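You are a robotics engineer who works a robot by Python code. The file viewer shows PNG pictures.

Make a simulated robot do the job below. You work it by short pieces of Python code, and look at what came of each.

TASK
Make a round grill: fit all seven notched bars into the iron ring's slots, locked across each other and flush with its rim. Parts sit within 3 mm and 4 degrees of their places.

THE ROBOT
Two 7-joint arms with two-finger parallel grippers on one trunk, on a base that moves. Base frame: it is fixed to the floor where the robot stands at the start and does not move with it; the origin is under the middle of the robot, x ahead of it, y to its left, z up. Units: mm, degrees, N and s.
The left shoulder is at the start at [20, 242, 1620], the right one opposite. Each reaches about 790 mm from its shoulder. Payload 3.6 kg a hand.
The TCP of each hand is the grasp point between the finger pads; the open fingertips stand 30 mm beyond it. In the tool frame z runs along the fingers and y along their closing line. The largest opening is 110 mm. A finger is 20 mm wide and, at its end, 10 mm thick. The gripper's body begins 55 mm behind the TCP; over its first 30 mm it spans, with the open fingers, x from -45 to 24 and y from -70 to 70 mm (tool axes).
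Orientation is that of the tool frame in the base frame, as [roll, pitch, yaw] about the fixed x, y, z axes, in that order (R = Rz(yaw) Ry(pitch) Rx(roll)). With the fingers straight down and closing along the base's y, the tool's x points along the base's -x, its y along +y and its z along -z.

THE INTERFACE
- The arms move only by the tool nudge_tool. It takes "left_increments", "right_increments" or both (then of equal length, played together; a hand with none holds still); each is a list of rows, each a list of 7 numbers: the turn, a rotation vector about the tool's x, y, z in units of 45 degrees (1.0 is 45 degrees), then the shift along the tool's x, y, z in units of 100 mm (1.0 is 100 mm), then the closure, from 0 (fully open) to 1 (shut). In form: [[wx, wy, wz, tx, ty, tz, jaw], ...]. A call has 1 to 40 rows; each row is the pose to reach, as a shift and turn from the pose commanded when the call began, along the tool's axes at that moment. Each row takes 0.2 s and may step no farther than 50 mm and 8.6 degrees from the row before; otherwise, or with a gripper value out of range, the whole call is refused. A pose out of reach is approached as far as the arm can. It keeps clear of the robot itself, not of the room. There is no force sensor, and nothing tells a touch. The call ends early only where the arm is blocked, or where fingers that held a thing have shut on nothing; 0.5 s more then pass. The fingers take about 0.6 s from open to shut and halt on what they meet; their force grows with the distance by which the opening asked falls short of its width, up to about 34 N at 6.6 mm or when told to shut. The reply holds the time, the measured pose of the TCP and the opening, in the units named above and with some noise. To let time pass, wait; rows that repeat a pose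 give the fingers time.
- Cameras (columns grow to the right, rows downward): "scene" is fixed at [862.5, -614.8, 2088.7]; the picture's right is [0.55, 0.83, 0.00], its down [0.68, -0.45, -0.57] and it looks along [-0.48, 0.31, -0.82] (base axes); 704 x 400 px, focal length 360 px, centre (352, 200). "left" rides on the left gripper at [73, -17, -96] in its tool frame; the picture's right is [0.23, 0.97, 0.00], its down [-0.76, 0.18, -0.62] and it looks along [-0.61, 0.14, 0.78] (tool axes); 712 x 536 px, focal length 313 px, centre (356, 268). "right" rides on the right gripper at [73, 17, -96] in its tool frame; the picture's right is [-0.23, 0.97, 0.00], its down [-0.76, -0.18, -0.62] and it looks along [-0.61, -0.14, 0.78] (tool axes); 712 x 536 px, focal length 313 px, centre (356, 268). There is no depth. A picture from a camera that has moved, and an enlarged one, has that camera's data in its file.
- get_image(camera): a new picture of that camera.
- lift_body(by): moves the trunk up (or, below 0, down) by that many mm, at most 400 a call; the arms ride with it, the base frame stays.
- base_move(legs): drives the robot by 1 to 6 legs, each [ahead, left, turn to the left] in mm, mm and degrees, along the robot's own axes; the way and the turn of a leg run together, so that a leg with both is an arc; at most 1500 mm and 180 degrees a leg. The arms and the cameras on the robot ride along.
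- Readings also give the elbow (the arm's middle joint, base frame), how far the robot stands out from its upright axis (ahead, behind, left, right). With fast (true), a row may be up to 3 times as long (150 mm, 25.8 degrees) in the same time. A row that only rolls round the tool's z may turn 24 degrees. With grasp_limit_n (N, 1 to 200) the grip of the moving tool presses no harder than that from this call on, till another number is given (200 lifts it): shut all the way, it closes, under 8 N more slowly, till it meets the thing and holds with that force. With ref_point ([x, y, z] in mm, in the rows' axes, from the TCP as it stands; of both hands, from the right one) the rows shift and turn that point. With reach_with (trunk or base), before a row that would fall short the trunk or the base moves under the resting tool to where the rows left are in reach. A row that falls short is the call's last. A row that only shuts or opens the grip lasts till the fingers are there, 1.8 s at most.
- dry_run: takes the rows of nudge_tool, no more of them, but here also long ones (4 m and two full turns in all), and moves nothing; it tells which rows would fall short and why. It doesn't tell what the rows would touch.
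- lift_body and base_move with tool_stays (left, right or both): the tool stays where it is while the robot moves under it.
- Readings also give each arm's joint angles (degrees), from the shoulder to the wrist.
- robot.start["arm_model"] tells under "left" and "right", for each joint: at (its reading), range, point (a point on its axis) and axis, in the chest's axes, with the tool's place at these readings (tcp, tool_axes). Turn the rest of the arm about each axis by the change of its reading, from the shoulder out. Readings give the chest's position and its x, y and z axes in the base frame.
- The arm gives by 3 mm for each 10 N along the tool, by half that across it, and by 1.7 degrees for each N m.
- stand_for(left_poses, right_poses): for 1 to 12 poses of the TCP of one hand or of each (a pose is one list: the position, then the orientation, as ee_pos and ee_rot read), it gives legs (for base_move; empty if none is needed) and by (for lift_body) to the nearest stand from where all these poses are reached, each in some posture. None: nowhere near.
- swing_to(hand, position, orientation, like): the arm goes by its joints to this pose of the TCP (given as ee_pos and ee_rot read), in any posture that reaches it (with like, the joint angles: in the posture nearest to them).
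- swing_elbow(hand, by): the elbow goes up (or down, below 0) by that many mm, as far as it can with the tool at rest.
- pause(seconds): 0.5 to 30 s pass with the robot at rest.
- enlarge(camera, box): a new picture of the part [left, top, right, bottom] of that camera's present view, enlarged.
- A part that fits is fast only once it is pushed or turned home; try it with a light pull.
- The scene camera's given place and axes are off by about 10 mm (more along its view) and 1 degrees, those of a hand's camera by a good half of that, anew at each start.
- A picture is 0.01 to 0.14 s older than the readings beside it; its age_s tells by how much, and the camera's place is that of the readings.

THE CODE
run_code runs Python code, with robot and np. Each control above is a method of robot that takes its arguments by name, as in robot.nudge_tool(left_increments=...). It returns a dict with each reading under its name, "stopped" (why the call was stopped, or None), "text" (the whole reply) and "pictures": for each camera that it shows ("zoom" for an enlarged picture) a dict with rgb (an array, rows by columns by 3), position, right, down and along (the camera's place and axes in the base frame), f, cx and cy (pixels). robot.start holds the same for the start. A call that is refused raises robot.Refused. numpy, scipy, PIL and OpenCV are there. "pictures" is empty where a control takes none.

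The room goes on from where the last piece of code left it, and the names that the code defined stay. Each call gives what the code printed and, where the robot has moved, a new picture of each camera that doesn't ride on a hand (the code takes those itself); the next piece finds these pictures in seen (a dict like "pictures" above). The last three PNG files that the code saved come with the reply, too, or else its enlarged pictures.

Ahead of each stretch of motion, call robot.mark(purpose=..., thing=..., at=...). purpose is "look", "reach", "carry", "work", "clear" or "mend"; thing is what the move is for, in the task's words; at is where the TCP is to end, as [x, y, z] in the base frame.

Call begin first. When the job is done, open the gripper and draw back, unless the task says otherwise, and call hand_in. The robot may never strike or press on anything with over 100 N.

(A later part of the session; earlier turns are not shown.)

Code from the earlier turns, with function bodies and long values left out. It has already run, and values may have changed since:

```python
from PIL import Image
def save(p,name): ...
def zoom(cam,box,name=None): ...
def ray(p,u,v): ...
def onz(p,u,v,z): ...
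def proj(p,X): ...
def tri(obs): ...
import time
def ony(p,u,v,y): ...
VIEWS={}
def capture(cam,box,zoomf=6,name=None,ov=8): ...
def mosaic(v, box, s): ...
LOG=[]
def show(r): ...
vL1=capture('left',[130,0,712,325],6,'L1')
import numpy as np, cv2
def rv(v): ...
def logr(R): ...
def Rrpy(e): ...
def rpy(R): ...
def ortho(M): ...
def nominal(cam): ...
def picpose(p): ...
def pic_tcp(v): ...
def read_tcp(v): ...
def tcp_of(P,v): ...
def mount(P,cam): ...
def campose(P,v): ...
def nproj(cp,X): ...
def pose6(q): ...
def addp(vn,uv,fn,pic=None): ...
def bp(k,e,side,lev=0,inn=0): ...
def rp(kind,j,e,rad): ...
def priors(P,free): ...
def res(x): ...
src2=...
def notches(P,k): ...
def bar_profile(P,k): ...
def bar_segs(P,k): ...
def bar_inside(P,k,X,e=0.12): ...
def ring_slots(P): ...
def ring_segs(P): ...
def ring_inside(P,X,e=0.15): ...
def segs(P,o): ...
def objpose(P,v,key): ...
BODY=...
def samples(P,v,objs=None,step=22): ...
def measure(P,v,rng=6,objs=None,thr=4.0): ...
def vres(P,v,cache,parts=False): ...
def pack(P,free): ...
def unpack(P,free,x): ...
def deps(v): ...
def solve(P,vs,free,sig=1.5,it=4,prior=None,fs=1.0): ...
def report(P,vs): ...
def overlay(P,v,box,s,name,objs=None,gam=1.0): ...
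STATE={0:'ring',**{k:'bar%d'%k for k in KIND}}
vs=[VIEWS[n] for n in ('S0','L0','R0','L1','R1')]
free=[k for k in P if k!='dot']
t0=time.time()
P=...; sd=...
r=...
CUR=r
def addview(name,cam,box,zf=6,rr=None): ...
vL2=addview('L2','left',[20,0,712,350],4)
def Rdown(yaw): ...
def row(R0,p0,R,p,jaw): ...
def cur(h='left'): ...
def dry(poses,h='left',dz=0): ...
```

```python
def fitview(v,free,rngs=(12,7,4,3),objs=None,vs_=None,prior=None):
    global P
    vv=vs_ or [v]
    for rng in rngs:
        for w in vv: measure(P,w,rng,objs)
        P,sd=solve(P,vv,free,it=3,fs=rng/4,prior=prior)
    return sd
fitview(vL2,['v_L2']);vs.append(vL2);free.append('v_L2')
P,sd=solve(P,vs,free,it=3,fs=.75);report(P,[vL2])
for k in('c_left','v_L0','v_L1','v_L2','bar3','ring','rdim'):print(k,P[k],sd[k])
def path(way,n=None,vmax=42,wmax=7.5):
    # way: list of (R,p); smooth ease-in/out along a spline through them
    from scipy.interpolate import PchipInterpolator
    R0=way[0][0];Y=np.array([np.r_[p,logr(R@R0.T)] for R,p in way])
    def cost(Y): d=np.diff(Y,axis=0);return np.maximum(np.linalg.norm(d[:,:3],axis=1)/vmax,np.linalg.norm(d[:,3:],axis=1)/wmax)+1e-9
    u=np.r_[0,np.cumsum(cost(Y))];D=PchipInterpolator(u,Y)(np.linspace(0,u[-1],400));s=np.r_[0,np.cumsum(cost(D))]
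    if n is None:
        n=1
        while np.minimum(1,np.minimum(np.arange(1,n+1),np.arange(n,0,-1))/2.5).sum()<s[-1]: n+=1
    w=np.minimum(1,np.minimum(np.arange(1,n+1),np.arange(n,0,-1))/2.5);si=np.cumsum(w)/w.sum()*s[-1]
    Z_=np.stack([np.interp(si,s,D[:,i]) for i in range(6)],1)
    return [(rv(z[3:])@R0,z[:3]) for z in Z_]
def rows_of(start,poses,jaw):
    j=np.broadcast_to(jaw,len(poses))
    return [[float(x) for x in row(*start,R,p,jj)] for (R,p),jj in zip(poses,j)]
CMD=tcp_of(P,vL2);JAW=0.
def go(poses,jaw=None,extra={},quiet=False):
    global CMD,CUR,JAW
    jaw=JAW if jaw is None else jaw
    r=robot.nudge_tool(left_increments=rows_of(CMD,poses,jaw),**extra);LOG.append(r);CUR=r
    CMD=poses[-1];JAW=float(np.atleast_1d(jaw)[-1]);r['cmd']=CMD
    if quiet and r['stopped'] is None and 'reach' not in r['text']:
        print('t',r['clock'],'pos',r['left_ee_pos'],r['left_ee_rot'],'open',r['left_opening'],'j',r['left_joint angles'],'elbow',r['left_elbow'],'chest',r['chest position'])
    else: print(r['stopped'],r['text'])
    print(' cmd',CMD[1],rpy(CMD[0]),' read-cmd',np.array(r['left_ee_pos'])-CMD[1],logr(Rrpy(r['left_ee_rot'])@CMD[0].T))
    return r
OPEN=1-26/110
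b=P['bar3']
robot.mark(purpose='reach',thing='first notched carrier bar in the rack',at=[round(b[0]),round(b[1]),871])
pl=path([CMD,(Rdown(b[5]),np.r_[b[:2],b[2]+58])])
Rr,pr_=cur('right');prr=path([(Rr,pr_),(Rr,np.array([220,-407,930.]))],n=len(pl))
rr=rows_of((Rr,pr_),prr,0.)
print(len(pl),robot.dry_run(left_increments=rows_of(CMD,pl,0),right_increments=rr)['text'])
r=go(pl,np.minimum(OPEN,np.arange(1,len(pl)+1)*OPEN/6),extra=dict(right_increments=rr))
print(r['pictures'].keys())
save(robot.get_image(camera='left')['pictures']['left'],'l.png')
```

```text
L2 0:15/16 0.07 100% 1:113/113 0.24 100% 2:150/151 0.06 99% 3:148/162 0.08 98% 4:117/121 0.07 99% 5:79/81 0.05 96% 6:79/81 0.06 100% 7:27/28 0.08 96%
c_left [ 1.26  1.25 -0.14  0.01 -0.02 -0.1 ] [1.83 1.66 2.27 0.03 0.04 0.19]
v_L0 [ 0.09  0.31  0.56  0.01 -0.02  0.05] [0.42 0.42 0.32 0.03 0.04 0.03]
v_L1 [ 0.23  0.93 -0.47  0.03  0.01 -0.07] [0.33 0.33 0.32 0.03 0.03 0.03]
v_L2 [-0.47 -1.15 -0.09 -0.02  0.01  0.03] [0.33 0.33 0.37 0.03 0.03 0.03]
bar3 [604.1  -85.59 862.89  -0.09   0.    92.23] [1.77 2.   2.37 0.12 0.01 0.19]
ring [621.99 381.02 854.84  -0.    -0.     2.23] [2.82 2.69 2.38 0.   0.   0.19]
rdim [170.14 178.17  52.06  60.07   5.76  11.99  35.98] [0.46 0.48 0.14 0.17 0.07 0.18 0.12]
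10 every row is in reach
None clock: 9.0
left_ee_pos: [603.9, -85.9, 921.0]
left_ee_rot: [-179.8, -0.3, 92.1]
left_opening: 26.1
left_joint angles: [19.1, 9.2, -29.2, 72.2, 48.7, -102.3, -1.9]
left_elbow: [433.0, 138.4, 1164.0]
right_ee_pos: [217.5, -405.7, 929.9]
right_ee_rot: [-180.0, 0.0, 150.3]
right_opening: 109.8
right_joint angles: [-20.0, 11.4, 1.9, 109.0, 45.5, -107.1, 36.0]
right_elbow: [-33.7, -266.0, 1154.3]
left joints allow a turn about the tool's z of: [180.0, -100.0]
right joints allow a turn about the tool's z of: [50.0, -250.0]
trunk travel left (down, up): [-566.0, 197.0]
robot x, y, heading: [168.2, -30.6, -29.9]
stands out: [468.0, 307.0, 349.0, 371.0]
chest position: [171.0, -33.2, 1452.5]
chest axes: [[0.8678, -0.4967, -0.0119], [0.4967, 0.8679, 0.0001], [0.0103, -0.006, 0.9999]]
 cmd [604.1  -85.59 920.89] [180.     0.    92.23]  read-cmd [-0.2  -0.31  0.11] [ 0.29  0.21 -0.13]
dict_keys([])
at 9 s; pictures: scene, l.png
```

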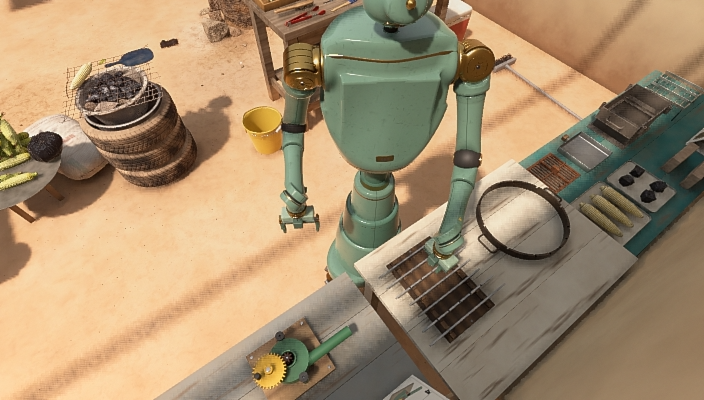

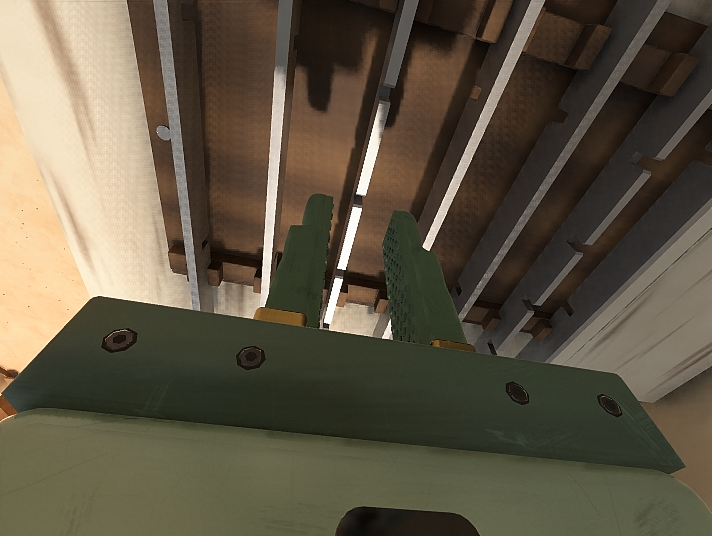

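```python
vL3=addview('L3','left',[140,0,712,370],4)
BODY_OPEN=BODY['left'].copy()
fitview(vL3,['v_L3'],rngs=(24,16,10,6,4,3));report(P,[vL3]);print(P['v_L3'])
vs.append(vL3);free.append('v_L3')
def priors(P,free):
    out=[np.zeros(1)]
    for k in free:
        if k=='c_scene': out.append(P[k]/np.r_[[12]*3,[1]*3])
        elif k.startswith('c_'): out.append(P[k]/np.r_[[5]*3,[.6]*3])
        elif k.startswith('v_'): out.append(P[k]/np.r_[[.5]*3,[.05]*3])
        elif k.startswith('bar'): out.append(np.array([P[k][3]/1.,P[k][4]/.01]))
        elif k.startswith('ring'): out.append(P[k][3:5]/.003)
        elif k=='rdim': out.append((P[k][[2,3]]-[52,60])/.02)
    bz=[P[k][2] for k in free if k.startswith('bar')]
    if len(bz)>1: out.append((np.array(bz)-np.mean(bz))/.03)
    return np.concatenate(out)
P,sd=solve(P,vs,free,it=4,fs=.75);report(P,vs)
for k in free:print(k,P[k],sd[k])
m1=mosaic(vL3,[290,180,350,240],10);m2=mosaic(vL3,[370,195,430,255],10)
m3=mosaic(vL1,[190,165,250,225],10);m4=mosaic(vL1,[455,215,515,275],10)
Image.fromarray(np.vstack([np.hstack([m1['rgb'],m2['rgb']]),np.hstack([m3['rgb'],m4['rgb']])])).save('a.png')
overlay(P,vL3,[140,0,712,370],2.5,'b.png')
```

```text
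L3 1:29/87 0.07 89% 2:35/96 0.09 82% 3:45/135 0.13 88% 4:29/74 0.12 93% 5:27/90 0.08 96% 6:43/135 0.08 90% 7:18/67 0.05 100%
[ 1.59  0.3  -0.37 -0.02 -0.01  0.05]
S0 0:570/596 0.09 98% 1:50/53 0.12 94% 2:53/53 0.11 86% 3:83/83 0.27 75% 4:43/44 0.15 86% 5:39/44 0.14 89% 6:78/82 0.17 91% 7:51/53 0.29 80%
L0 0:319/355 0.09 99% 1:70/86 0.10 100% 2:68/72 0.08 97% 3:84/102 0.08 94% 4:58/69 0.06 96% 5:22/31 0.07 100% 6:2/2 0.09 100%
R0 0:142/150 0.08 99% 1:104/107 0.10 99% 2:91/93 0.11 100% 3:128/134 0.08 97% 4:76/77 0.12 97% 5:73/78 0.05 100% 6:26/28 0.04 96%
L1 0:156/168 0.10 99% 1:116/116 0.13 100% 2:146/146 0.07 99% 3:187/192 0.07 96% 4:121/124 0.07 98% 5:114/120 0.04 98% 6:179/185 0.06 98% 7:111/115 0.06 98%
R1 1:57/59 0.14 100% 2:61/64 0.09 100% 3:80/83 0.09 100% 4:46/48 0.12 100% 5:39/44 0.06 100% 6:62/70 0.09 95% 7:28/29 0.13 100%
L2 0:15/16 0.07 100% 1:113/113 0.25 100% 2:150/151 0.06 99% 3:148/162 0.08 98% 4:117/121 0.07 99% 5:79/81 0.05 96% 6:79/81 0.05 100% 7:27/28 0.09 96%
L3 1:29/87 0.06 89% 2:35/96 0.07 82% 3:45/135 0.15 88% 4:29/74 0.09 93% 5:27/90 0.06 96% 6:43/135 0.06 90% 7:18/67 0.05 100%
c_scene [  7.47  -4.23 -10.98   0.07  -0.77   0.12] [1.46 1.24 2.43 0.04 0.05 0.11]
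c_left [ 2.69  1.47 -0.18  0.   -0.03 -0.24] [0.62 0.48 2.27 0.03 0.03 0.11]
c_right [ 3.91  2.61 -0.98  0.06 -0.12  0.31] [0.62 0.59 2.28 0.04 0.04 0.11]
v_L0 [ 0.14  0.28  0.56  0.01 -0.01  0.04] [0.4  0.39 0.27 0.03 0.03 0.03]
v_L1 [ 0.17  0.93 -0.47  0.03  0.02 -0.09] [0.31 0.29 0.26 0.03 0.03 0.03]
v_R0 [-0.11 -0.34  0.33 -0.02  0.01  0.07] [0.41 0.4  0.38 0.04 0.04 0.04]
v_R1 [ 0.24  0.29 -0.32  0.01 -0.02 -0.07] [0.42 0.39 0.38 0.04 0.04 0.04]
bar1 [511.   -88.17 863.34  -0.27  -0.    92.37] [0.47 0.53 2.26 0.07 0.01 0.11]
bar2 [556.98 -86.27 863.34  -0.09  -0.    92.36] [0.47 0.58 2.26 0.08 0.01 0.11]
bar3 [602.94 -84.38 863.34  -0.09   0.    92.36] [0.47 0.63 2.26 0.11 0.01 0.11]
bar4 [648.91 -82.47 863.34  -0.05   0.    92.36] [0.48 0.7  2.26 0.14 0.01 0.11]
bar5 [694.87 -80.58 863.34  -0.04  -0.    92.36] [0.48 0.77 2.26 0.18 0.01 0.11]
bar6 [740.84 -78.69 863.34  -0.01   0.    92.36] [0.49 0.84 2.26 0.21 0.01 0.11]
bar7 [786.79 -76.8  863.34  -0.01  -0.    92.36] [0.5  0.91 2.26 0.27 0.01 0.11]
len [338.99 294.53 344.06 358.01] [0.16 0.14 0.16 0.33]
bdim [ 5.11 24.06 12.02 11.61] [ 0.02  0.06  0.08 10.  ]
ring [619.78 381.72 855.31  -0.    -0.     2.36] [1.08 0.69 2.26 0.   0.   0.11]
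rdim [169.94 177.96  52.    60.     5.75  11.97  35.94] [0.08 0.08 0.02 0.02 0.07 0.18 0.07]
ndim [ 5.73 12.32  1.21] [0.04 0.07 0.04]
tab [12.17 15.53 11.76  9.82] [0.09 0.08 0.08 0.39]
v_L2 [-0.53 -1.14  0.06 -0.02  0.02  0.01] [0.31 0.28 0.26 0.03 0.03 0.03]
v_L3 [ 0.11 -0.03 -0.15 -0.02 -0.    0.04] [0.48 0.45 0.26 0.04 0.03 0.03]
at 9 s; pictures: a.png, b.png
```

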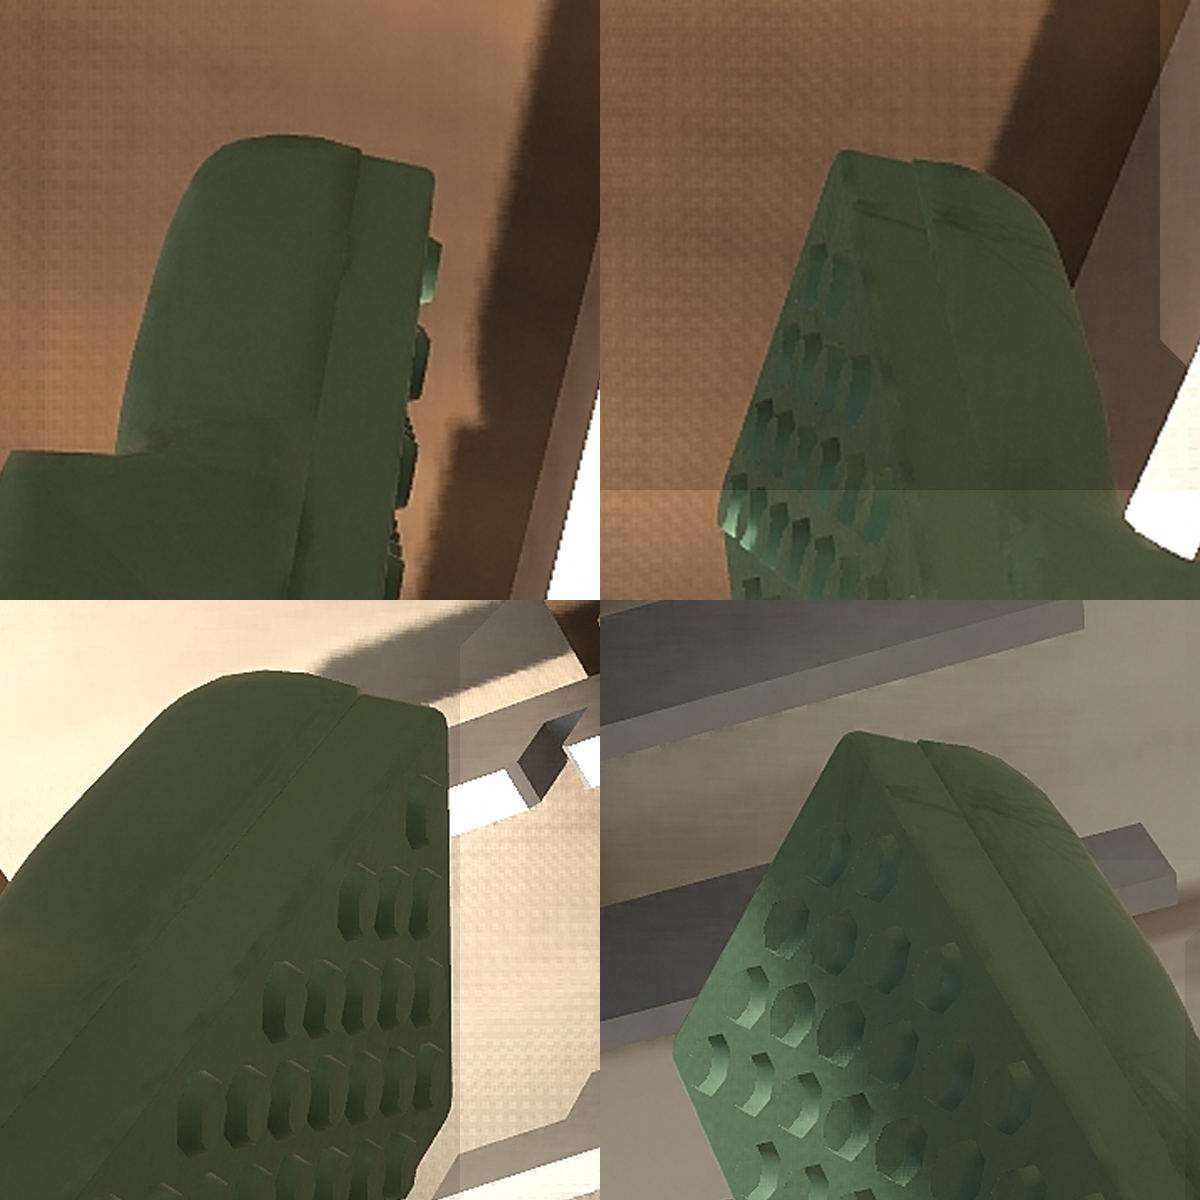

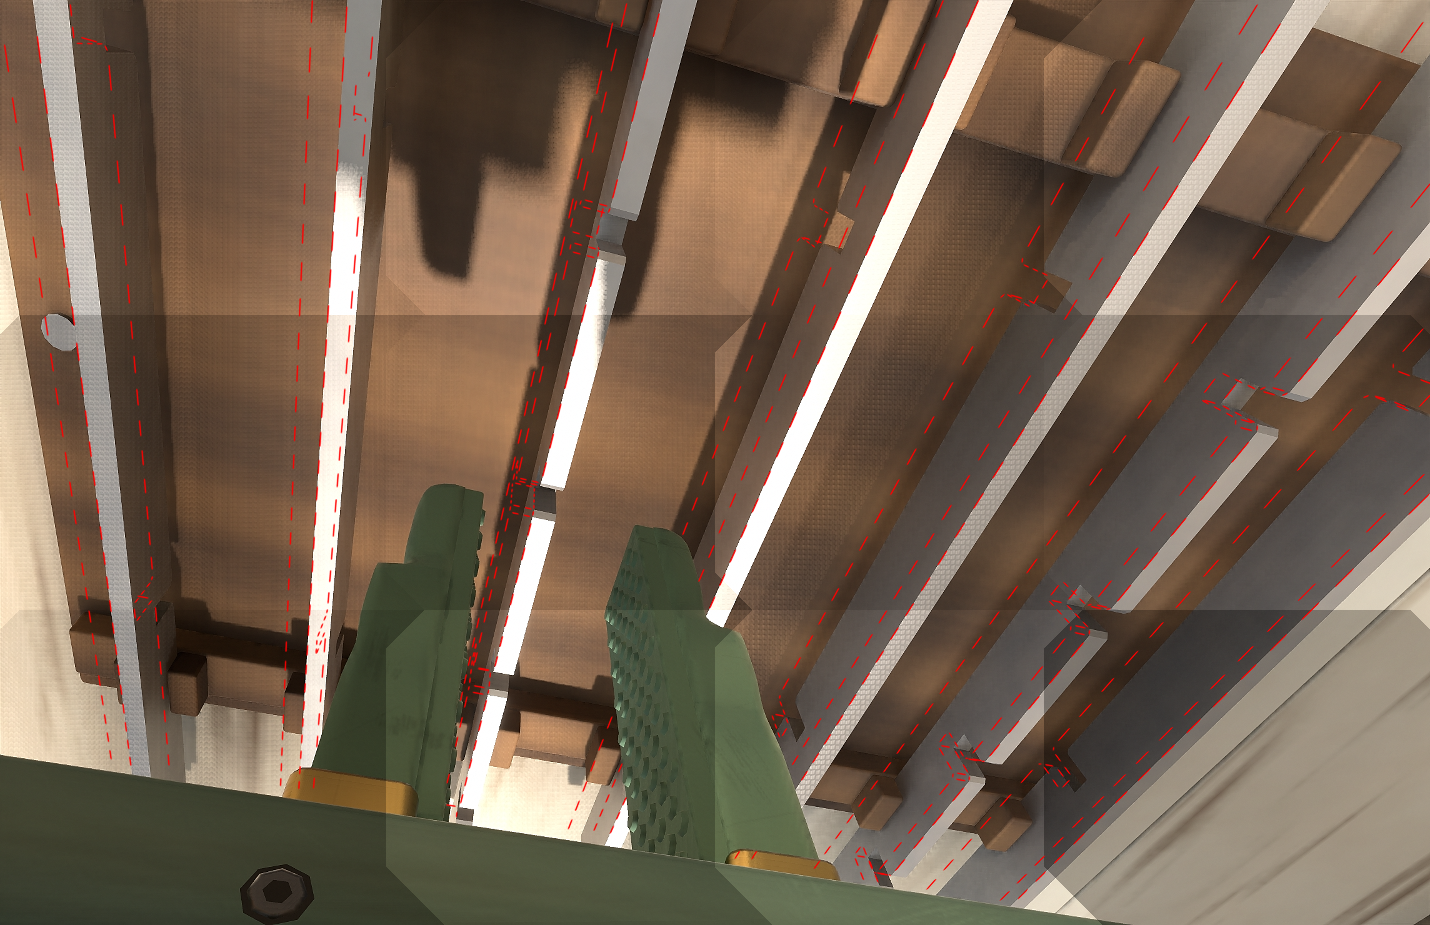

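```python
def score(P,v):
    pr=vres(P,v,{},True);return sum((abs(r)<1).sum() for r in pr.values())/max(1,sum(m['N'] for m in v['M'].values()))
def weak(P,free): return np.concatenate([np.zeros(1)]+[P[k]/np.r_[[5]*3,[.2]*3] for k in free if k.startswith('v_')])
def multistart(v,key,offs,objs=None,rngs=(14,8,4,3),enough=.75,prior=weak):
    global P
    P0=dict(P);best=(-1,None)
    for o in offs:
        P=dict(P0);P[key]=P0[key]+np.r_[o,np.zeros(6-len(o))]
        fitview(v,[key],rngs,objs,prior=prior);sc=score(P,v)
        if sc>best[0]: best=(sc,P)
        if sc>enough: break
    P=best[1];measure(P,v,3,objs);return best[0]
print(multistart(vL3,'v_L3',[(5,0,0),(5,2,0),(5,-2,0)]),P['v_L3'])
def nxy(p,u,v): return np.array([(u-p['cx'])/p['f'],(v-p['cy'])/p['f']])
FT=[(nxy(m1,360,149),-1,26.1),(nxy(m2,316,160),1,26.1),(nxy(m3,361,92),-1,109.9),(nxy(m4,320,141),1,109.9)]
P['ftip']=np.array([10.,3.5,30]);free.append('ftip')
def ftres(P):
    x,y,z=P['ftip'];return np.concatenate([(nproj(mount(P,'left'),np.array([x,s*(o/2+y),z]))-xy)*1880 for xy,s,o in FT])
def priors2(P,free): return np.concatenate([priors(P,free),ftres(P)/1.5,(P['ftip'][[0,2]]-[9.5,29.5])/.7])
P,sd=solve(P,vs,free,it=4,fs=.75);report(P,[vL3])
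for k in('c_left','v_L0','v_L1','v_L2','v_L3','bar3','ring'):print(k,P[k],sd[k])
print(ftres(P))
P,sd=solve(P,vs,free,it=4,fs=.75,prior=priors2);print(ftres(P))
for k in free:print(k,P[k],sd[k])
overlay(P,vL3,[140,0,712,370],2,'b.png')
```

```text
0.09063444108761329 [ 4.61  1.87  0.16  0.09 -0.11 -0.01]
L3 1:26/85 0.10 73% 2:34/103 0.28 94% 3:10/99 1.92 40% 4:9/80 1.03 66% 5:6/82 0.85 83% 6:11/138 1.92 36% 7:1/69 2.09 0%
c_left [ 7.42  2.28 -0.4   0.   -0.02 -0.61] [0.63 0.48 2.27 0.03 0.03 0.11]
v_L0 [-0.03  0.64  0.48  0.01 -0.02  0.05] [0.4  0.39 0.27 0.03 0.03 0.03]
v_L1 [ 0.24  0.52 -0.57  0.02  0.01 -0.08] [0.31 0.29 0.26 0.03 0.03 0.03]
v_L2 [-0.45 -1.55 -0.02 -0.03  0.01  0.02] [0.31 0.28 0.26 0.03 0.03 0.03]
v_L3 [ 0.39  0.41  0.11  0.02 -0.01  0.01] [0.48 0.45 0.27 0.04 0.04 0.03]
bar3 [599.64 -81.09 863.49  -0.08   0.    92.74] [0.48 0.63 2.26 0.11 0.01 0.11]
ring [613.37 385.03 855.46  -0.     0.     2.74] [1.09 0.68 2.26 0.   0.   0.11]
[ -65.33   98.92  -97.36   92.51  -43.29   99.61 -114.82   89.79]
[-1.77  1.08 -0.31  0.62  0.44 -0.89 -1.29  0.06]
c_scene [  1.45  -8.06 -11.3    0.07  -0.76  -0.19] [1.24 0.88 1.24 0.04 0.05 0.06]
c_left [ 2.8  -0.96 -0.71 -0.01 -0.01  0.08] [0.43 0.13 0.73 0.03 0.03 0.06]
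c_right [ 7.09  0.63 -1.28  0.06 -0.12  0.62] [0.57 0.49 0.87 0.04 0.04 0.07]
v_L0 [-1.12  1.44  0.5   0.   -0.02  0.05] [0.33 0.33 0.27 0.03 0.03 0.03]
v_L1 [-1.09  0.71 -0.59  0.01  0.02 -0.08] [0.28 0.27 0.26 0.03 0.03 0.03]
v_R0 [-0.2   0.55  0.33 -0.01  0.02  0.08] [0.39 0.39 0.38 0.04 0.04 0.04]
v_R1 [-0.16 -0.54 -0.32 -0.   -0.02 -0.08] [0.39 0.39 0.38 0.04 0.04 0.04]
bar1 [507.98 -90.4  863.91  -0.25  -0.    92.06] [0.36 0.33 0.77 0.07 0.01 0.06]
bar2 [553.94 -88.74 863.91  -0.03   0.    92.05] [0.37 0.34 0.77 0.08 0.01 0.06]
bar3 [599.89 -87.1  863.9   -0.05  -0.    92.05] [0.37 0.36 0.77 0.11 0.01 0.06]
bar4 [645.82 -85.44 863.9   -0.03  -0.    92.05] [0.37 0.39 0.77 0.14 0.01 0.06]
bar5 [691.76 -83.8  863.9   -0.    -0.    92.05] [0.38 0.42 0.77 0.18 0.01 0.07]
bar6 [737.69 -82.16 863.9    0.02  -0.    92.05] [0.38 0.46 0.77 0.21 0.01 0.07]
bar7 [783.61 -80.52 863.9    0.03  -0.    92.05] [0.39 0.5  0.77 0.27 0.01 0.07]
len [338.77 294.33 343.82 357.74] [0.16 0.14 0.16 0.33]
bdim [ 5.1  24.02 12.   11.61] [ 0.02  0.06  0.08 10.  ]
ring [619.2  378.59 855.92  -0.     0.     2.05] [0.66 0.41 0.78 0.   0.   0.06]
rdim [169.82 177.84  51.98  59.99   5.76  11.97  35.91] [0.08 0.08 0.02 0.02 0.07 0.18 0.07]
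ndim [ 5.72 12.29  1.22] [0.04 0.07 0.04]
tab [12.16 15.52 11.75  9.84] [0.09 0.08 0.08 0.4 ]
v_L2 [-1.85 -1.34  0.01 -0.04  0.02  0.02] [0.27 0.26 0.26 0.03 0.03 0.03]
v_L3 [ 4.41 -0.65  0.08  0.01 -0.07  0.02] [0.35 0.33 0.27 0.04 0.04 0.03]
ftip [14.44  4.23 29.49] [0.44 0.11 0.67]
at 9 s; pictures: b.png
```

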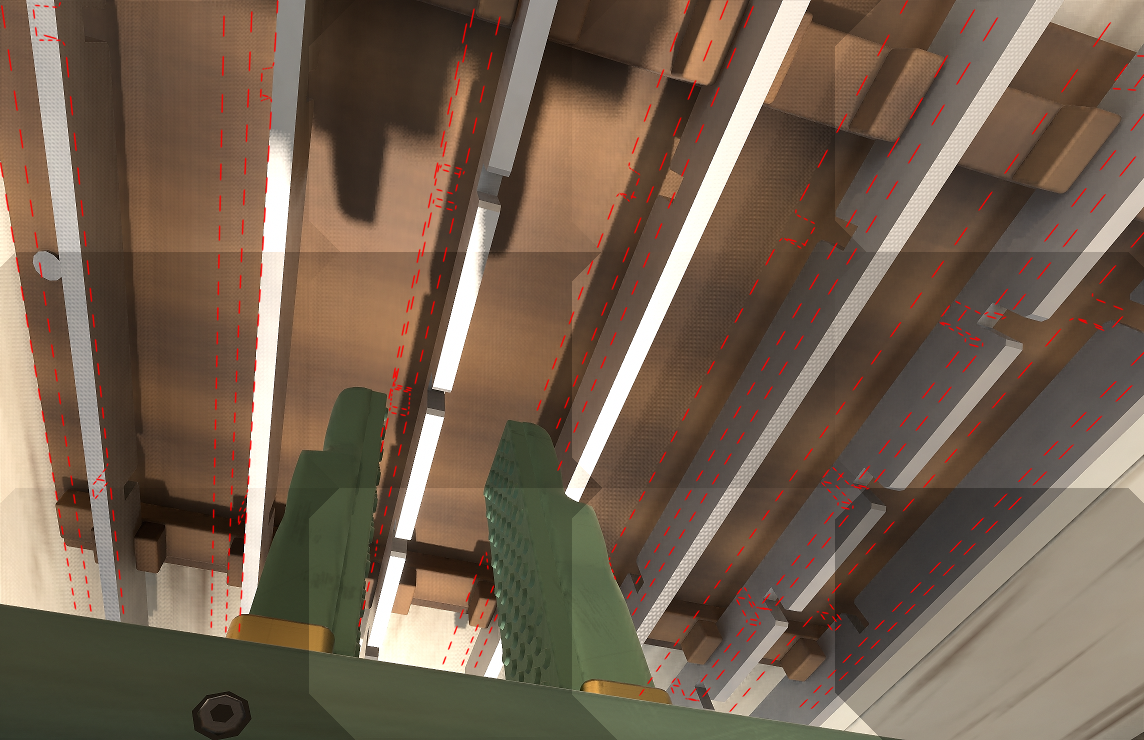

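```python
print(multistart(vL3,'v_L3',[(x,y,0) for x in(-10,-8,-12,-6) for y in (0,-1.5,1.5,-3,3)],enough=.85),P['v_L3'])
P,sd=solve(P,vs,free,it=4,fs=.75);report(P,[vL3])
for k in('c_left','v_L0','v_L1','v_L2','v_L3','bar3','ring'):print(k,P[k],sd[k])
for v in vs: measure(P,v,3)
P,sd=solve(P,vs,free,it=4,fs=.75,prior=priors2);print(ftres(P));report(P,[vL3])
for k in free:print(k,P[k],sd[k])
overlay(P,vL3,[140,0,712,370],2,'b.png')
```

```text
0.9121037463976945 [-5.21 -2.91 -0.23 -0.05  0.01  0.04]
L3 1:77/94 0.13 100% 2:83/91 0.10 95% 3:150/153 0.08 97% 4:67/71 0.06 98% 5:89/92 0.06 98% 6:124/129 0.06 99% 7:60/64 0.07 100%
c_left [-1.55 -0.61 -0.55  0.   -0.03  0.19] [0.61 0.47 2.27 0.03 0.03 0.11]
v_L0 [ 0.09  0.22  0.57  0.01 -0.01  0.04] [0.4  0.39 0.27 0.03 0.03 0.03]
v_L1 [ 0.25  1.1  -0.46  0.03  0.02 -0.09] [0.31 0.29 0.26 0.03 0.03 0.03]
v_L2 [-0.46 -0.96  0.06 -0.02  0.02  0.01] [0.31 0.28 0.26 0.03 0.03 0.03]
v_L3 [-0.25 -0.2  -0.17 -0.02 -0.01  0.03] [0.48 0.45 0.26 0.03 0.03 0.03]
bar3 [605.24 -88.82 863.7   -0.05   0.    91.94] [0.47 0.64 2.26 0.08 0.01 0.11]
ring [625.52 377.14 855.68  -0.    -0.     1.93] [1.07 0.69 2.26 0.   0.   0.11]
[-0.67  1.23 -0.28 -0.08  0.32 -0.17  0.41 -0.98]
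L3 1:77/94 0.12 100% 2:83/91 0.10 95% 3:150/153 0.08 97% 4:67/71 0.06 98% 5:91/94 0.07 97% 6:124/129 0.06 99% 7:60/64 0.07 100%
c_scene [  6.03 -10.8  -10.74   0.07  -0.77  -0.29] [1.23 0.87 1.22 0.04 0.05 0.06]
c_left [-1.79 -0.83 -0.41  0.   -0.03  0.17] [0.42 0.13 0.73 0.03 0.03 0.06]
c_right [ 2.03  0.38 -1.21  0.06 -0.11  0.72] [0.56 0.49 0.87 0.04 0.04 0.07]
v_L0 [-0.09  0.13  0.57  0.01 -0.01  0.03] [0.33 0.33 0.27 0.03 0.03 0.03]
v_L1 [ 0.25  1.16 -0.46  0.03  0.02 -0.09] [0.28 0.27 0.26 0.03 0.03 0.03]
v_R0 [-0.19 -0.54  0.34 -0.02  0.01  0.07] [0.39 0.39 0.38 0.04 0.04 0.04]
v_R1 [ 0.42  0.39 -0.33  0.02 -0.02 -0.08] [0.39 0.39 0.38 0.04 0.04 0.04]
bar1 [513.38 -92.2  863.56  -0.23  -0.    91.95] [0.36 0.33 0.77 0.07 0.01 0.06]
bar2 [559.37 -90.62 863.57  -0.04  -0.    91.95] [0.36 0.34 0.77 0.07 0.01 0.06]
bar3 [605.35 -89.06 863.57  -0.05   0.    91.95] [0.36 0.36 0.77 0.08 0.01 0.06]
bar4 [651.32 -87.48 863.57  -0.03   0.    91.95] [0.37 0.39 0.77 0.11 0.01 0.06]
bar5 [697.3  -85.92 863.57  -0.    -0.    91.95] [0.37 0.42 0.77 0.14 0.01 0.07]
bar6 [743.27 -84.36 863.57   0.04   0.    91.95] [0.38 0.46 0.77 0.17 0.01 0.07]
bar7 [789.24 -82.79 863.56   0.01  -0.    91.94] [0.39 0.5  0.77 0.22 0.01 0.07]
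len [339.   294.53 344.07 358.01] [0.16 0.14 0.16 0.32]
bdim [ 5.1  24.03 12.02 11.61] [ 0.01  0.05  0.08 10.  ]
ring [625.51 376.9  855.55  -0.    -0.     1.95] [0.65 0.4  0.78 0.   0.   0.06]
rdim [169.94 177.96  52.    60.     5.75  11.98  35.94] [0.08 0.08 0.02 0.02 0.07 0.18 0.07]
ndim [ 5.73 12.3   1.21] [0.03 0.06 0.03]
tab [12.17 15.53 11.76  9.82] [0.09 0.08 0.08 0.39]
v_L2 [-0.46 -0.91  0.06 -0.02  0.02  0.01] [0.27 0.26 0.26 0.03 0.03 0.03]
v_L3 [ 0.06 -0.2  -0.17 -0.02 -0.01  0.03] [0.35 0.32 0.26 0.03 0.03 0.03]
ftip [ 9.94  4.14 29.49] [0.43 0.11 0.67]
at 9 s; pictures: b.png
```

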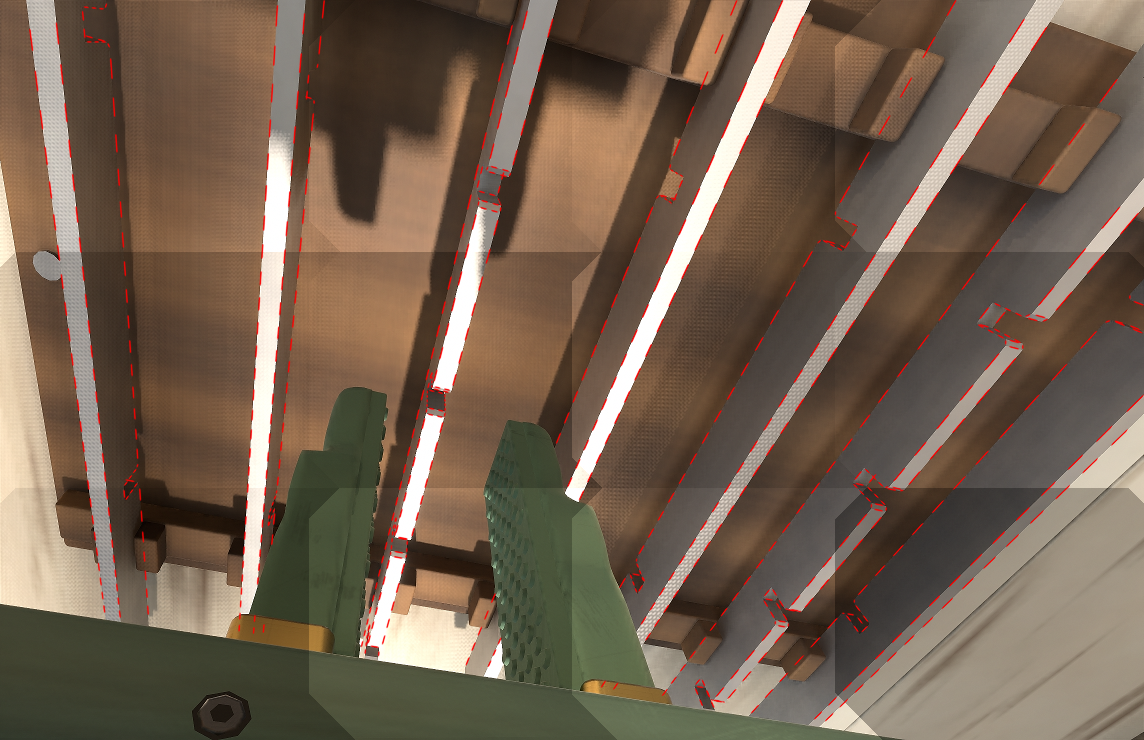

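```python
CAL=list(vs);CALFREE=list(free)
GZ=9.
def grasp_pose(k,dz=0):
    b=P['bar%d'%k];return Rdown(b[5]),np.r_[b[:2],b[2]+GZ+dz]
def track_err(v):
    Ra,pa=tcp_of(P,v);Rc,pc=v['r']['cmd'];return np.r_[pa-pc,logr(Ra@Rc.T)]
def comp(pose,e): return rv(-e[3:])@pose[0],pose[1]-e[:3]
def diff(a,b): return np.r_[a[1]-b[1],logr(a[0]@b[0].T)]
e=track_err(vL3);print(e)
robot.mark(purpose='reach',thing='first notched carrier bar in the rack',at=grasp_pose(3)[1].round().tolist())
r=go(path([CMD,comp(grasp_pose(3,22),e),comp(grasp_pose(3),e)],vmax=22),quiet=True)
GRID=[(0,0,0)]+[(x,y,0) for x in (1.5,0,-1.5) for y in (1.5,0,-1.5)]
v=addview('L4','left',[100,0,712,370],3)
print(multistart(v,'v_L4',GRID),P['v_L4']);report(P,[v])
print('track',track_err(v),'off target',diff(tcp_of(P,v),grasp_pose(3)))
overlay(P,v,[100,0,712,370],2,'b.png')
```

```text
[ 0.39 -0.58  0.15  0.19  0.28 -0.06]
t 10.4 pos [606.2, -86.4, 872.6] [180.0, 0.1, 92.2] open 26.1 j [21.6, 7.7, -32.5, 58.5, 43.5, -87.2, -8.9] elbow [437.6, 122.6, 1173.9] chest [171.0, -33.3, 1452.5]
 cmd [604.96 -88.48 872.42] [179.73   0.2   92.01]  read-cmd [1.24 2.08 0.18] [0.09 0.28 0.19]
0.9514563106796117 [-0.41  0.54 -0.27  0.03 -0.05  0.02]
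L4 1:41/48 0.24 100% 2:69/70 0.13 98% 3:95/96 0.14 97% 4:53/54 0.08 100% 5:69/71 0.06 98% 6:51/51 0.06 98% 7:22/22 0.07 100%
track [ 0.35  1.8  -0.25  0.08  0.17  0.22] off target [-0.04  2.39 -0.4  -0.11 -0.11  0.28]
at 10 s; pictures: scene, b.png
```

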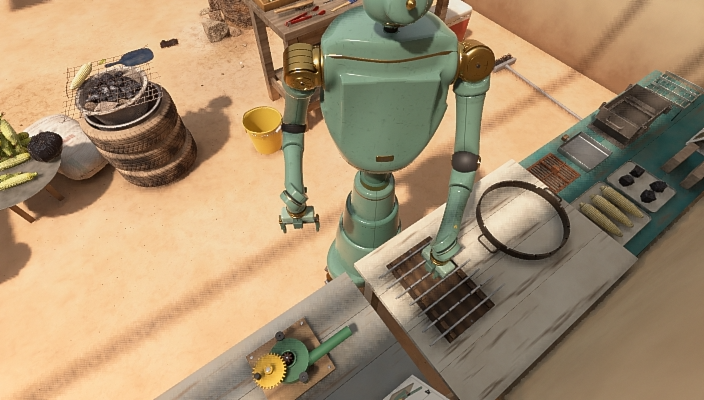

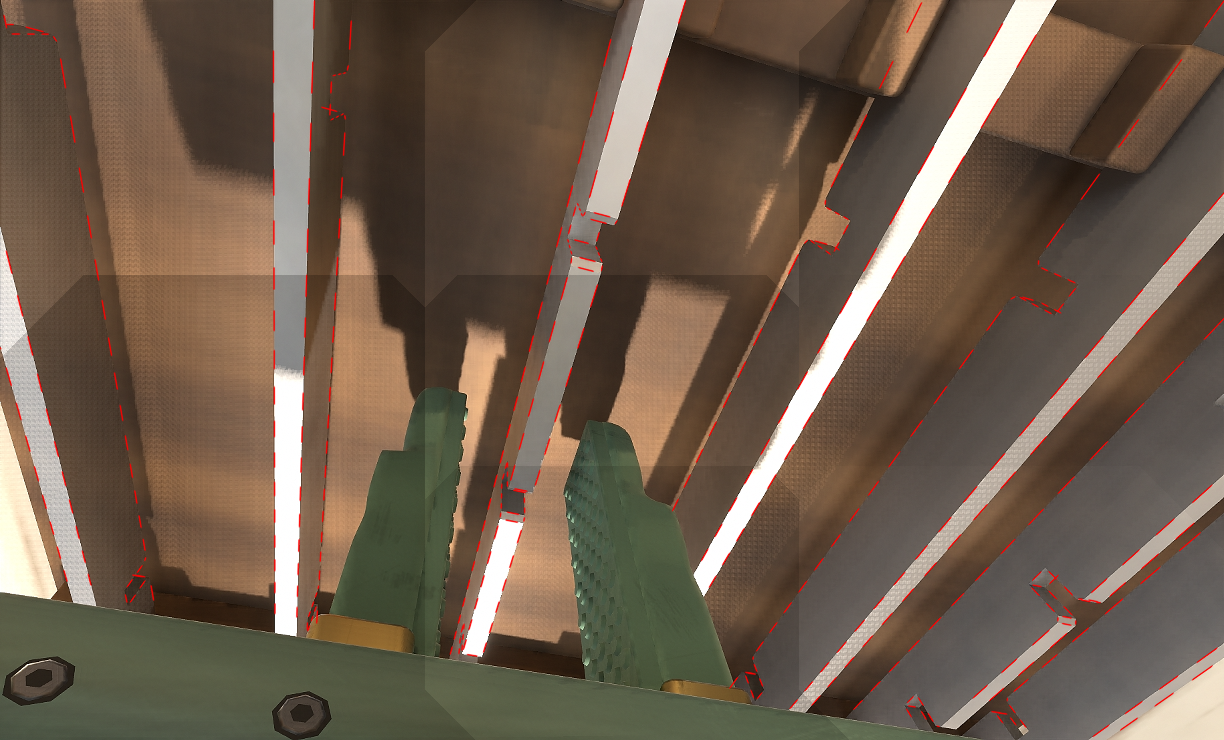

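```python
TR=[vL3,VIEWS['L4']]
r=go([CMD],1.0,quiet=True)
v=addview('L5','left',[100,0,712,370],3)
print(multistart(v,'v_L5',GRID,objs=[1,2,4,5,6,7]),P['v_L5']);TR.append(v)
print('track',track_err(v))
FF=np.diag([1.,-1,-1])
def to_hand(v,k):
    Rt,pt=tcp_of(P,v);R,p=pose6(P['bar%d'%k]);A=Rt@FF
    return np.r_[A.T@(p-pt),rpy(A.T@R)]
P['hand3']=to_hand(v,3);print('if unmoved',P['hand3']);STATE[3]='hand3';v['objs']=dict(STATE)
sd=fitview(v,['hand3'],objs=[3],prior=weak);print(P['hand3'],sd);report(P,[v])
overlay(P,v,[200,0,560,370],2.5,'b.png')
```

```text
t 10.9 pos [605.9, -88.0, 873.6] [179.8, 0.2, 91.8] open 4.6 j [21.7, 7.7, -32.6, 58.5, 43.6, -87.3, -9.2] elbow [437.6, 122.6, 1173.9] chest [171.0, -33.4, 1452.5]
 cmd [604.96 -88.48 872.42] [179.73   0.2   92.01]  read-cmd [0.94 0.48 1.18] [-0.    0.07 -0.21]
0.9367469879518072 [-0.36  0.25 -0.49  0.06  0.02 -0.03]
track [ 0.22  0.61  0.41  0.07  0.14 -0.23]
if unmoved [-1.18 -0.11 -9.26  0.08 -0.13  0.17]
[-1.23 -0.03 -9.32  0.02  0.04  0.02] {'hand3': array([0.13, 0.12, 0.44, 0.19, 0.62, 0.14])}
L5 3:48/56 0.12 100%
at 11 s; pictures: scene, b.png
```

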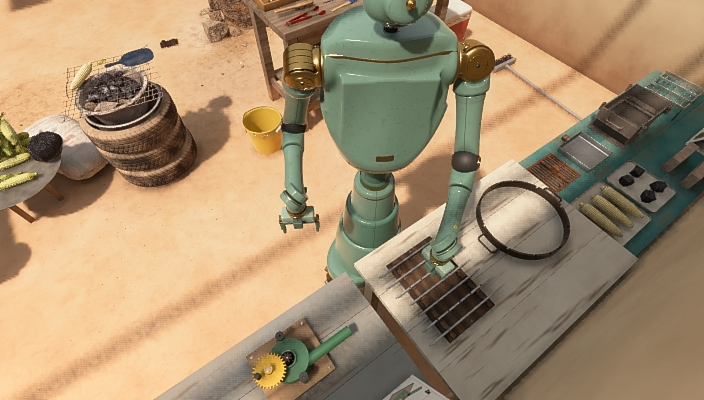

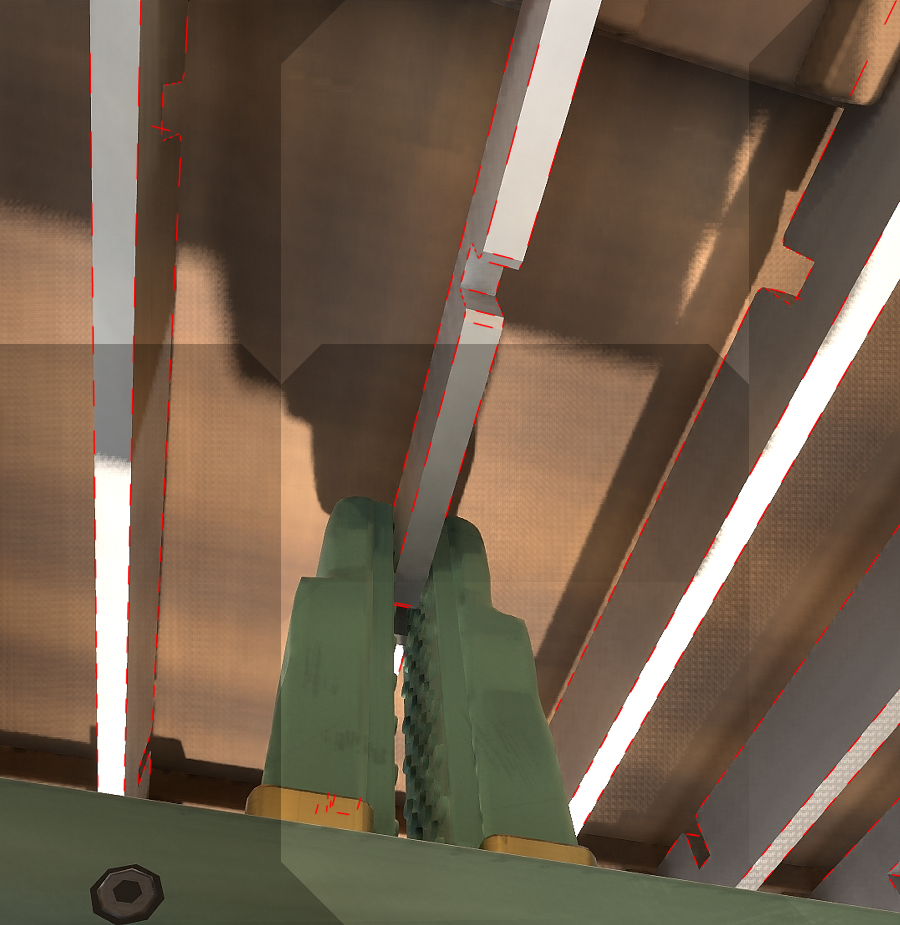

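```python
src2=src2.replace("w,d,c=P['ndim'];w=w/2","w,d,c,c2=P['ndim'];w=w/2").replace("(s-w,-c)","(s-w,-c2)").replace("(s+w,-c)","(s+w,-c2)").replace("-h+c)","-h+c2)").replace("w,d,c=P['ndim']\n","w,d,c,c2=P['ndim']\n").replace("np.maximum(0,c-zz)","np.maximum(0,c-zz*c/c2)")
src2=src2.replace("    mask|=cv2.dilate(","    g|=((im[...,0]-im[...,2]>0.68*im[...,0])&(im[...,1]>.55*im[...,0])&(im[...,0]>50)).astype('uint8')\n    mask|=cv2.dilate(")
exec(src2);P['ndim']=np.r_[P['ndim'][:2],1.3,2.0]
VIEWS['L4']['objs'][3]='bar3'
for n in ('L4',): CAL.append(VIEWS[n]);CALFREE.append('v_'+n)
for _ in range(2):
    for w in CAL: measure(P,w,4)
    P,sd=solve(P,CAL,CALFREE,it=3,fs=.75,prior=priors2)
print(P['ndim'],P['c_left'],P['ring'],P['bar3'])
fitview(v,['v_L5'],(6,3),objs=[1,2,4,5,6,7],prior=weak);sd=fitview(v,['hand3'],(6,3),objs=[3],prior=weak);print(to_hand(v,3),P['hand3'])
SEAT={3:(-60,0,90),6:(60,0,90),7:(0,0,180),1:(0,-52,180),2:(0,52,180),4:(0,104,180),5:(0,-104,180)}
def seat_bar(k,dz=0):
    R,p=pose6(P[STATE[0]]);x,y,a=SEAT[k];return R@Rrpy([0,0,a]),p+R@np.array([x,y,dz])
def seat_tcp(k,dz=0):
    Rb,pb=seat_bar(k,dz);Rh,ph=pose6(P[STATE[k]]);A=Rb@Rh.T
    return A@FF,pb-A@ph
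def up(pose,dz): return pose[0],pose[1]+[0,0,dz]
e=np.array([0.2,0.3,-0.6,0.1,0.15,0])
T=comp(seat_tcp(3),e)
robot.mark(purpose='carry',thing='first notched carrier bar to the ring slots',at=T[1].round().tolist())
mid=lambda a,b,f,z:(rv(logr(b[0]@a[0].T)*f)@a[0],np.r_[(a[1]+(b[1]-a[1])*f)[:2],z])
pl=[up(CMD,5),up(CMD,16)]+path([up(CMD,16),up(CMD,42),mid(CMD,T,.12,945),mid(CMD,T,.86,945),up(T,56),up(T,40)])+[up(T,34),up(T,32)]
print(np.array([p for R,p in pl]));print(robot.dry_run(left_increments=rows_of(CMD,pl,1))['text'])
```

```text
[ 5.73 12.29  1.21  1.21] [-1.8  -0.86 -0.43 -0.   -0.02  0.17] [625.62 376.79 855.61  -0.    -0.     1.94] [605.42 -89.18 863.63  -0.04   0.    91.95]
[-1.19 -0.1  -9.25  0.09 -0.13  0.17] [-1.22 -0.01 -9.26  0.01  0.02  0.03]
[[604.96 -88.48 877.42]
 [604.96 -88.48 888.42]
 [604.96 -88.48 904.14]
 [603.89 -75.94 930.49]
 [600.8  -39.64 944.45]
 [597.46  -0.51 945.  ]
 [594.12  38.65 945.  ]
 [590.79  77.81 945.  ]
 [587.45 116.96 945.  ]
 [584.11 156.12 945.  ]
 [580.77 195.28 945.  ]
 [577.44 234.43 945.  ]
 [574.1  273.59 945.  ]
 [570.76 312.75 944.97]
 [567.48 351.21 938.22]
 [565.4  375.67 921.18]
 [565.4  375.67 905.47]
 [565.4  375.67 899.47]
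 [565.4  375.67 897.47]]
every row is in reach
at 11 s; pictures: scene
```

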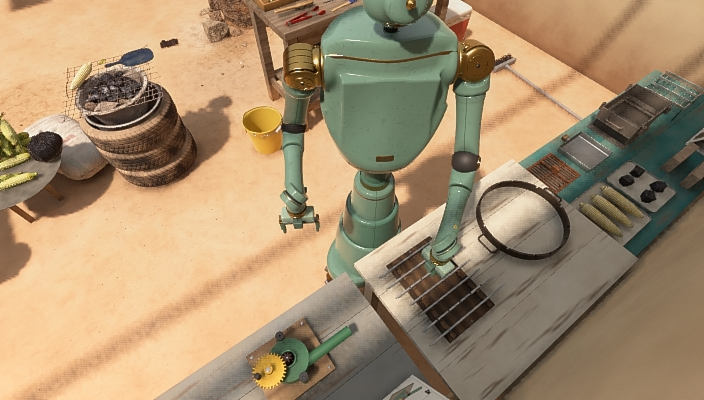

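```python
r=go(pl,quiet=True)
v=addview('L6','left',[0,0,712,400],3);TR.append(v)
print(multistart(v,'v_L6',GRID,objs=[0]),P['v_L6']);report(P,[v])
sd=fitview(v,['hand3'],(6,3),objs=[3],prior=weak);print(P['hand3']);report(P,[v])
print('track',track_err(v),'off',diff(tcp_of(P,v),seat_tcp(3)))
s=addview('S6','scene',[465,170,585,270],6);s['with']='L6'
overlay(P,v,[0,0,712,400],1.8,'a.png');overlay(P,s,[465,170,585,270],10,'b.png')
```

```text
t 15.2 pos [566.7, 376.3, 896.2] [179.8, -0.3, 92.1] open 4.6 j [-33.8, 46.0, 8.6, 81.5, 71.1, -66.3, -54.4] elbow [340.2, 414.3, 1260.8] chest [171.2, -32.8, 1452.5]
 cmd [565.4  375.67 897.47] [179.84   0.08  91.92]  read-cmd [ 1.3   0.63 -1.27] [ 0.38 -0.03  0.18]
0.9651162790697675 [ 0.25  0.23  0.13 -0.06  0.05 -0.08]
L6 0:167/172 0.10 99%
[-1.33  0.01 -9.42  0.02  0.21 -0.09]
L6 3:50/57 0.17 96%
track [ 1.62  0.57 -0.46  0.38 -0.01  0.08] off [ 1.4   0.19 31.98  0.09 -0.16 -0.04]
at 15 s; pictures: scene, a.png, b.png
```

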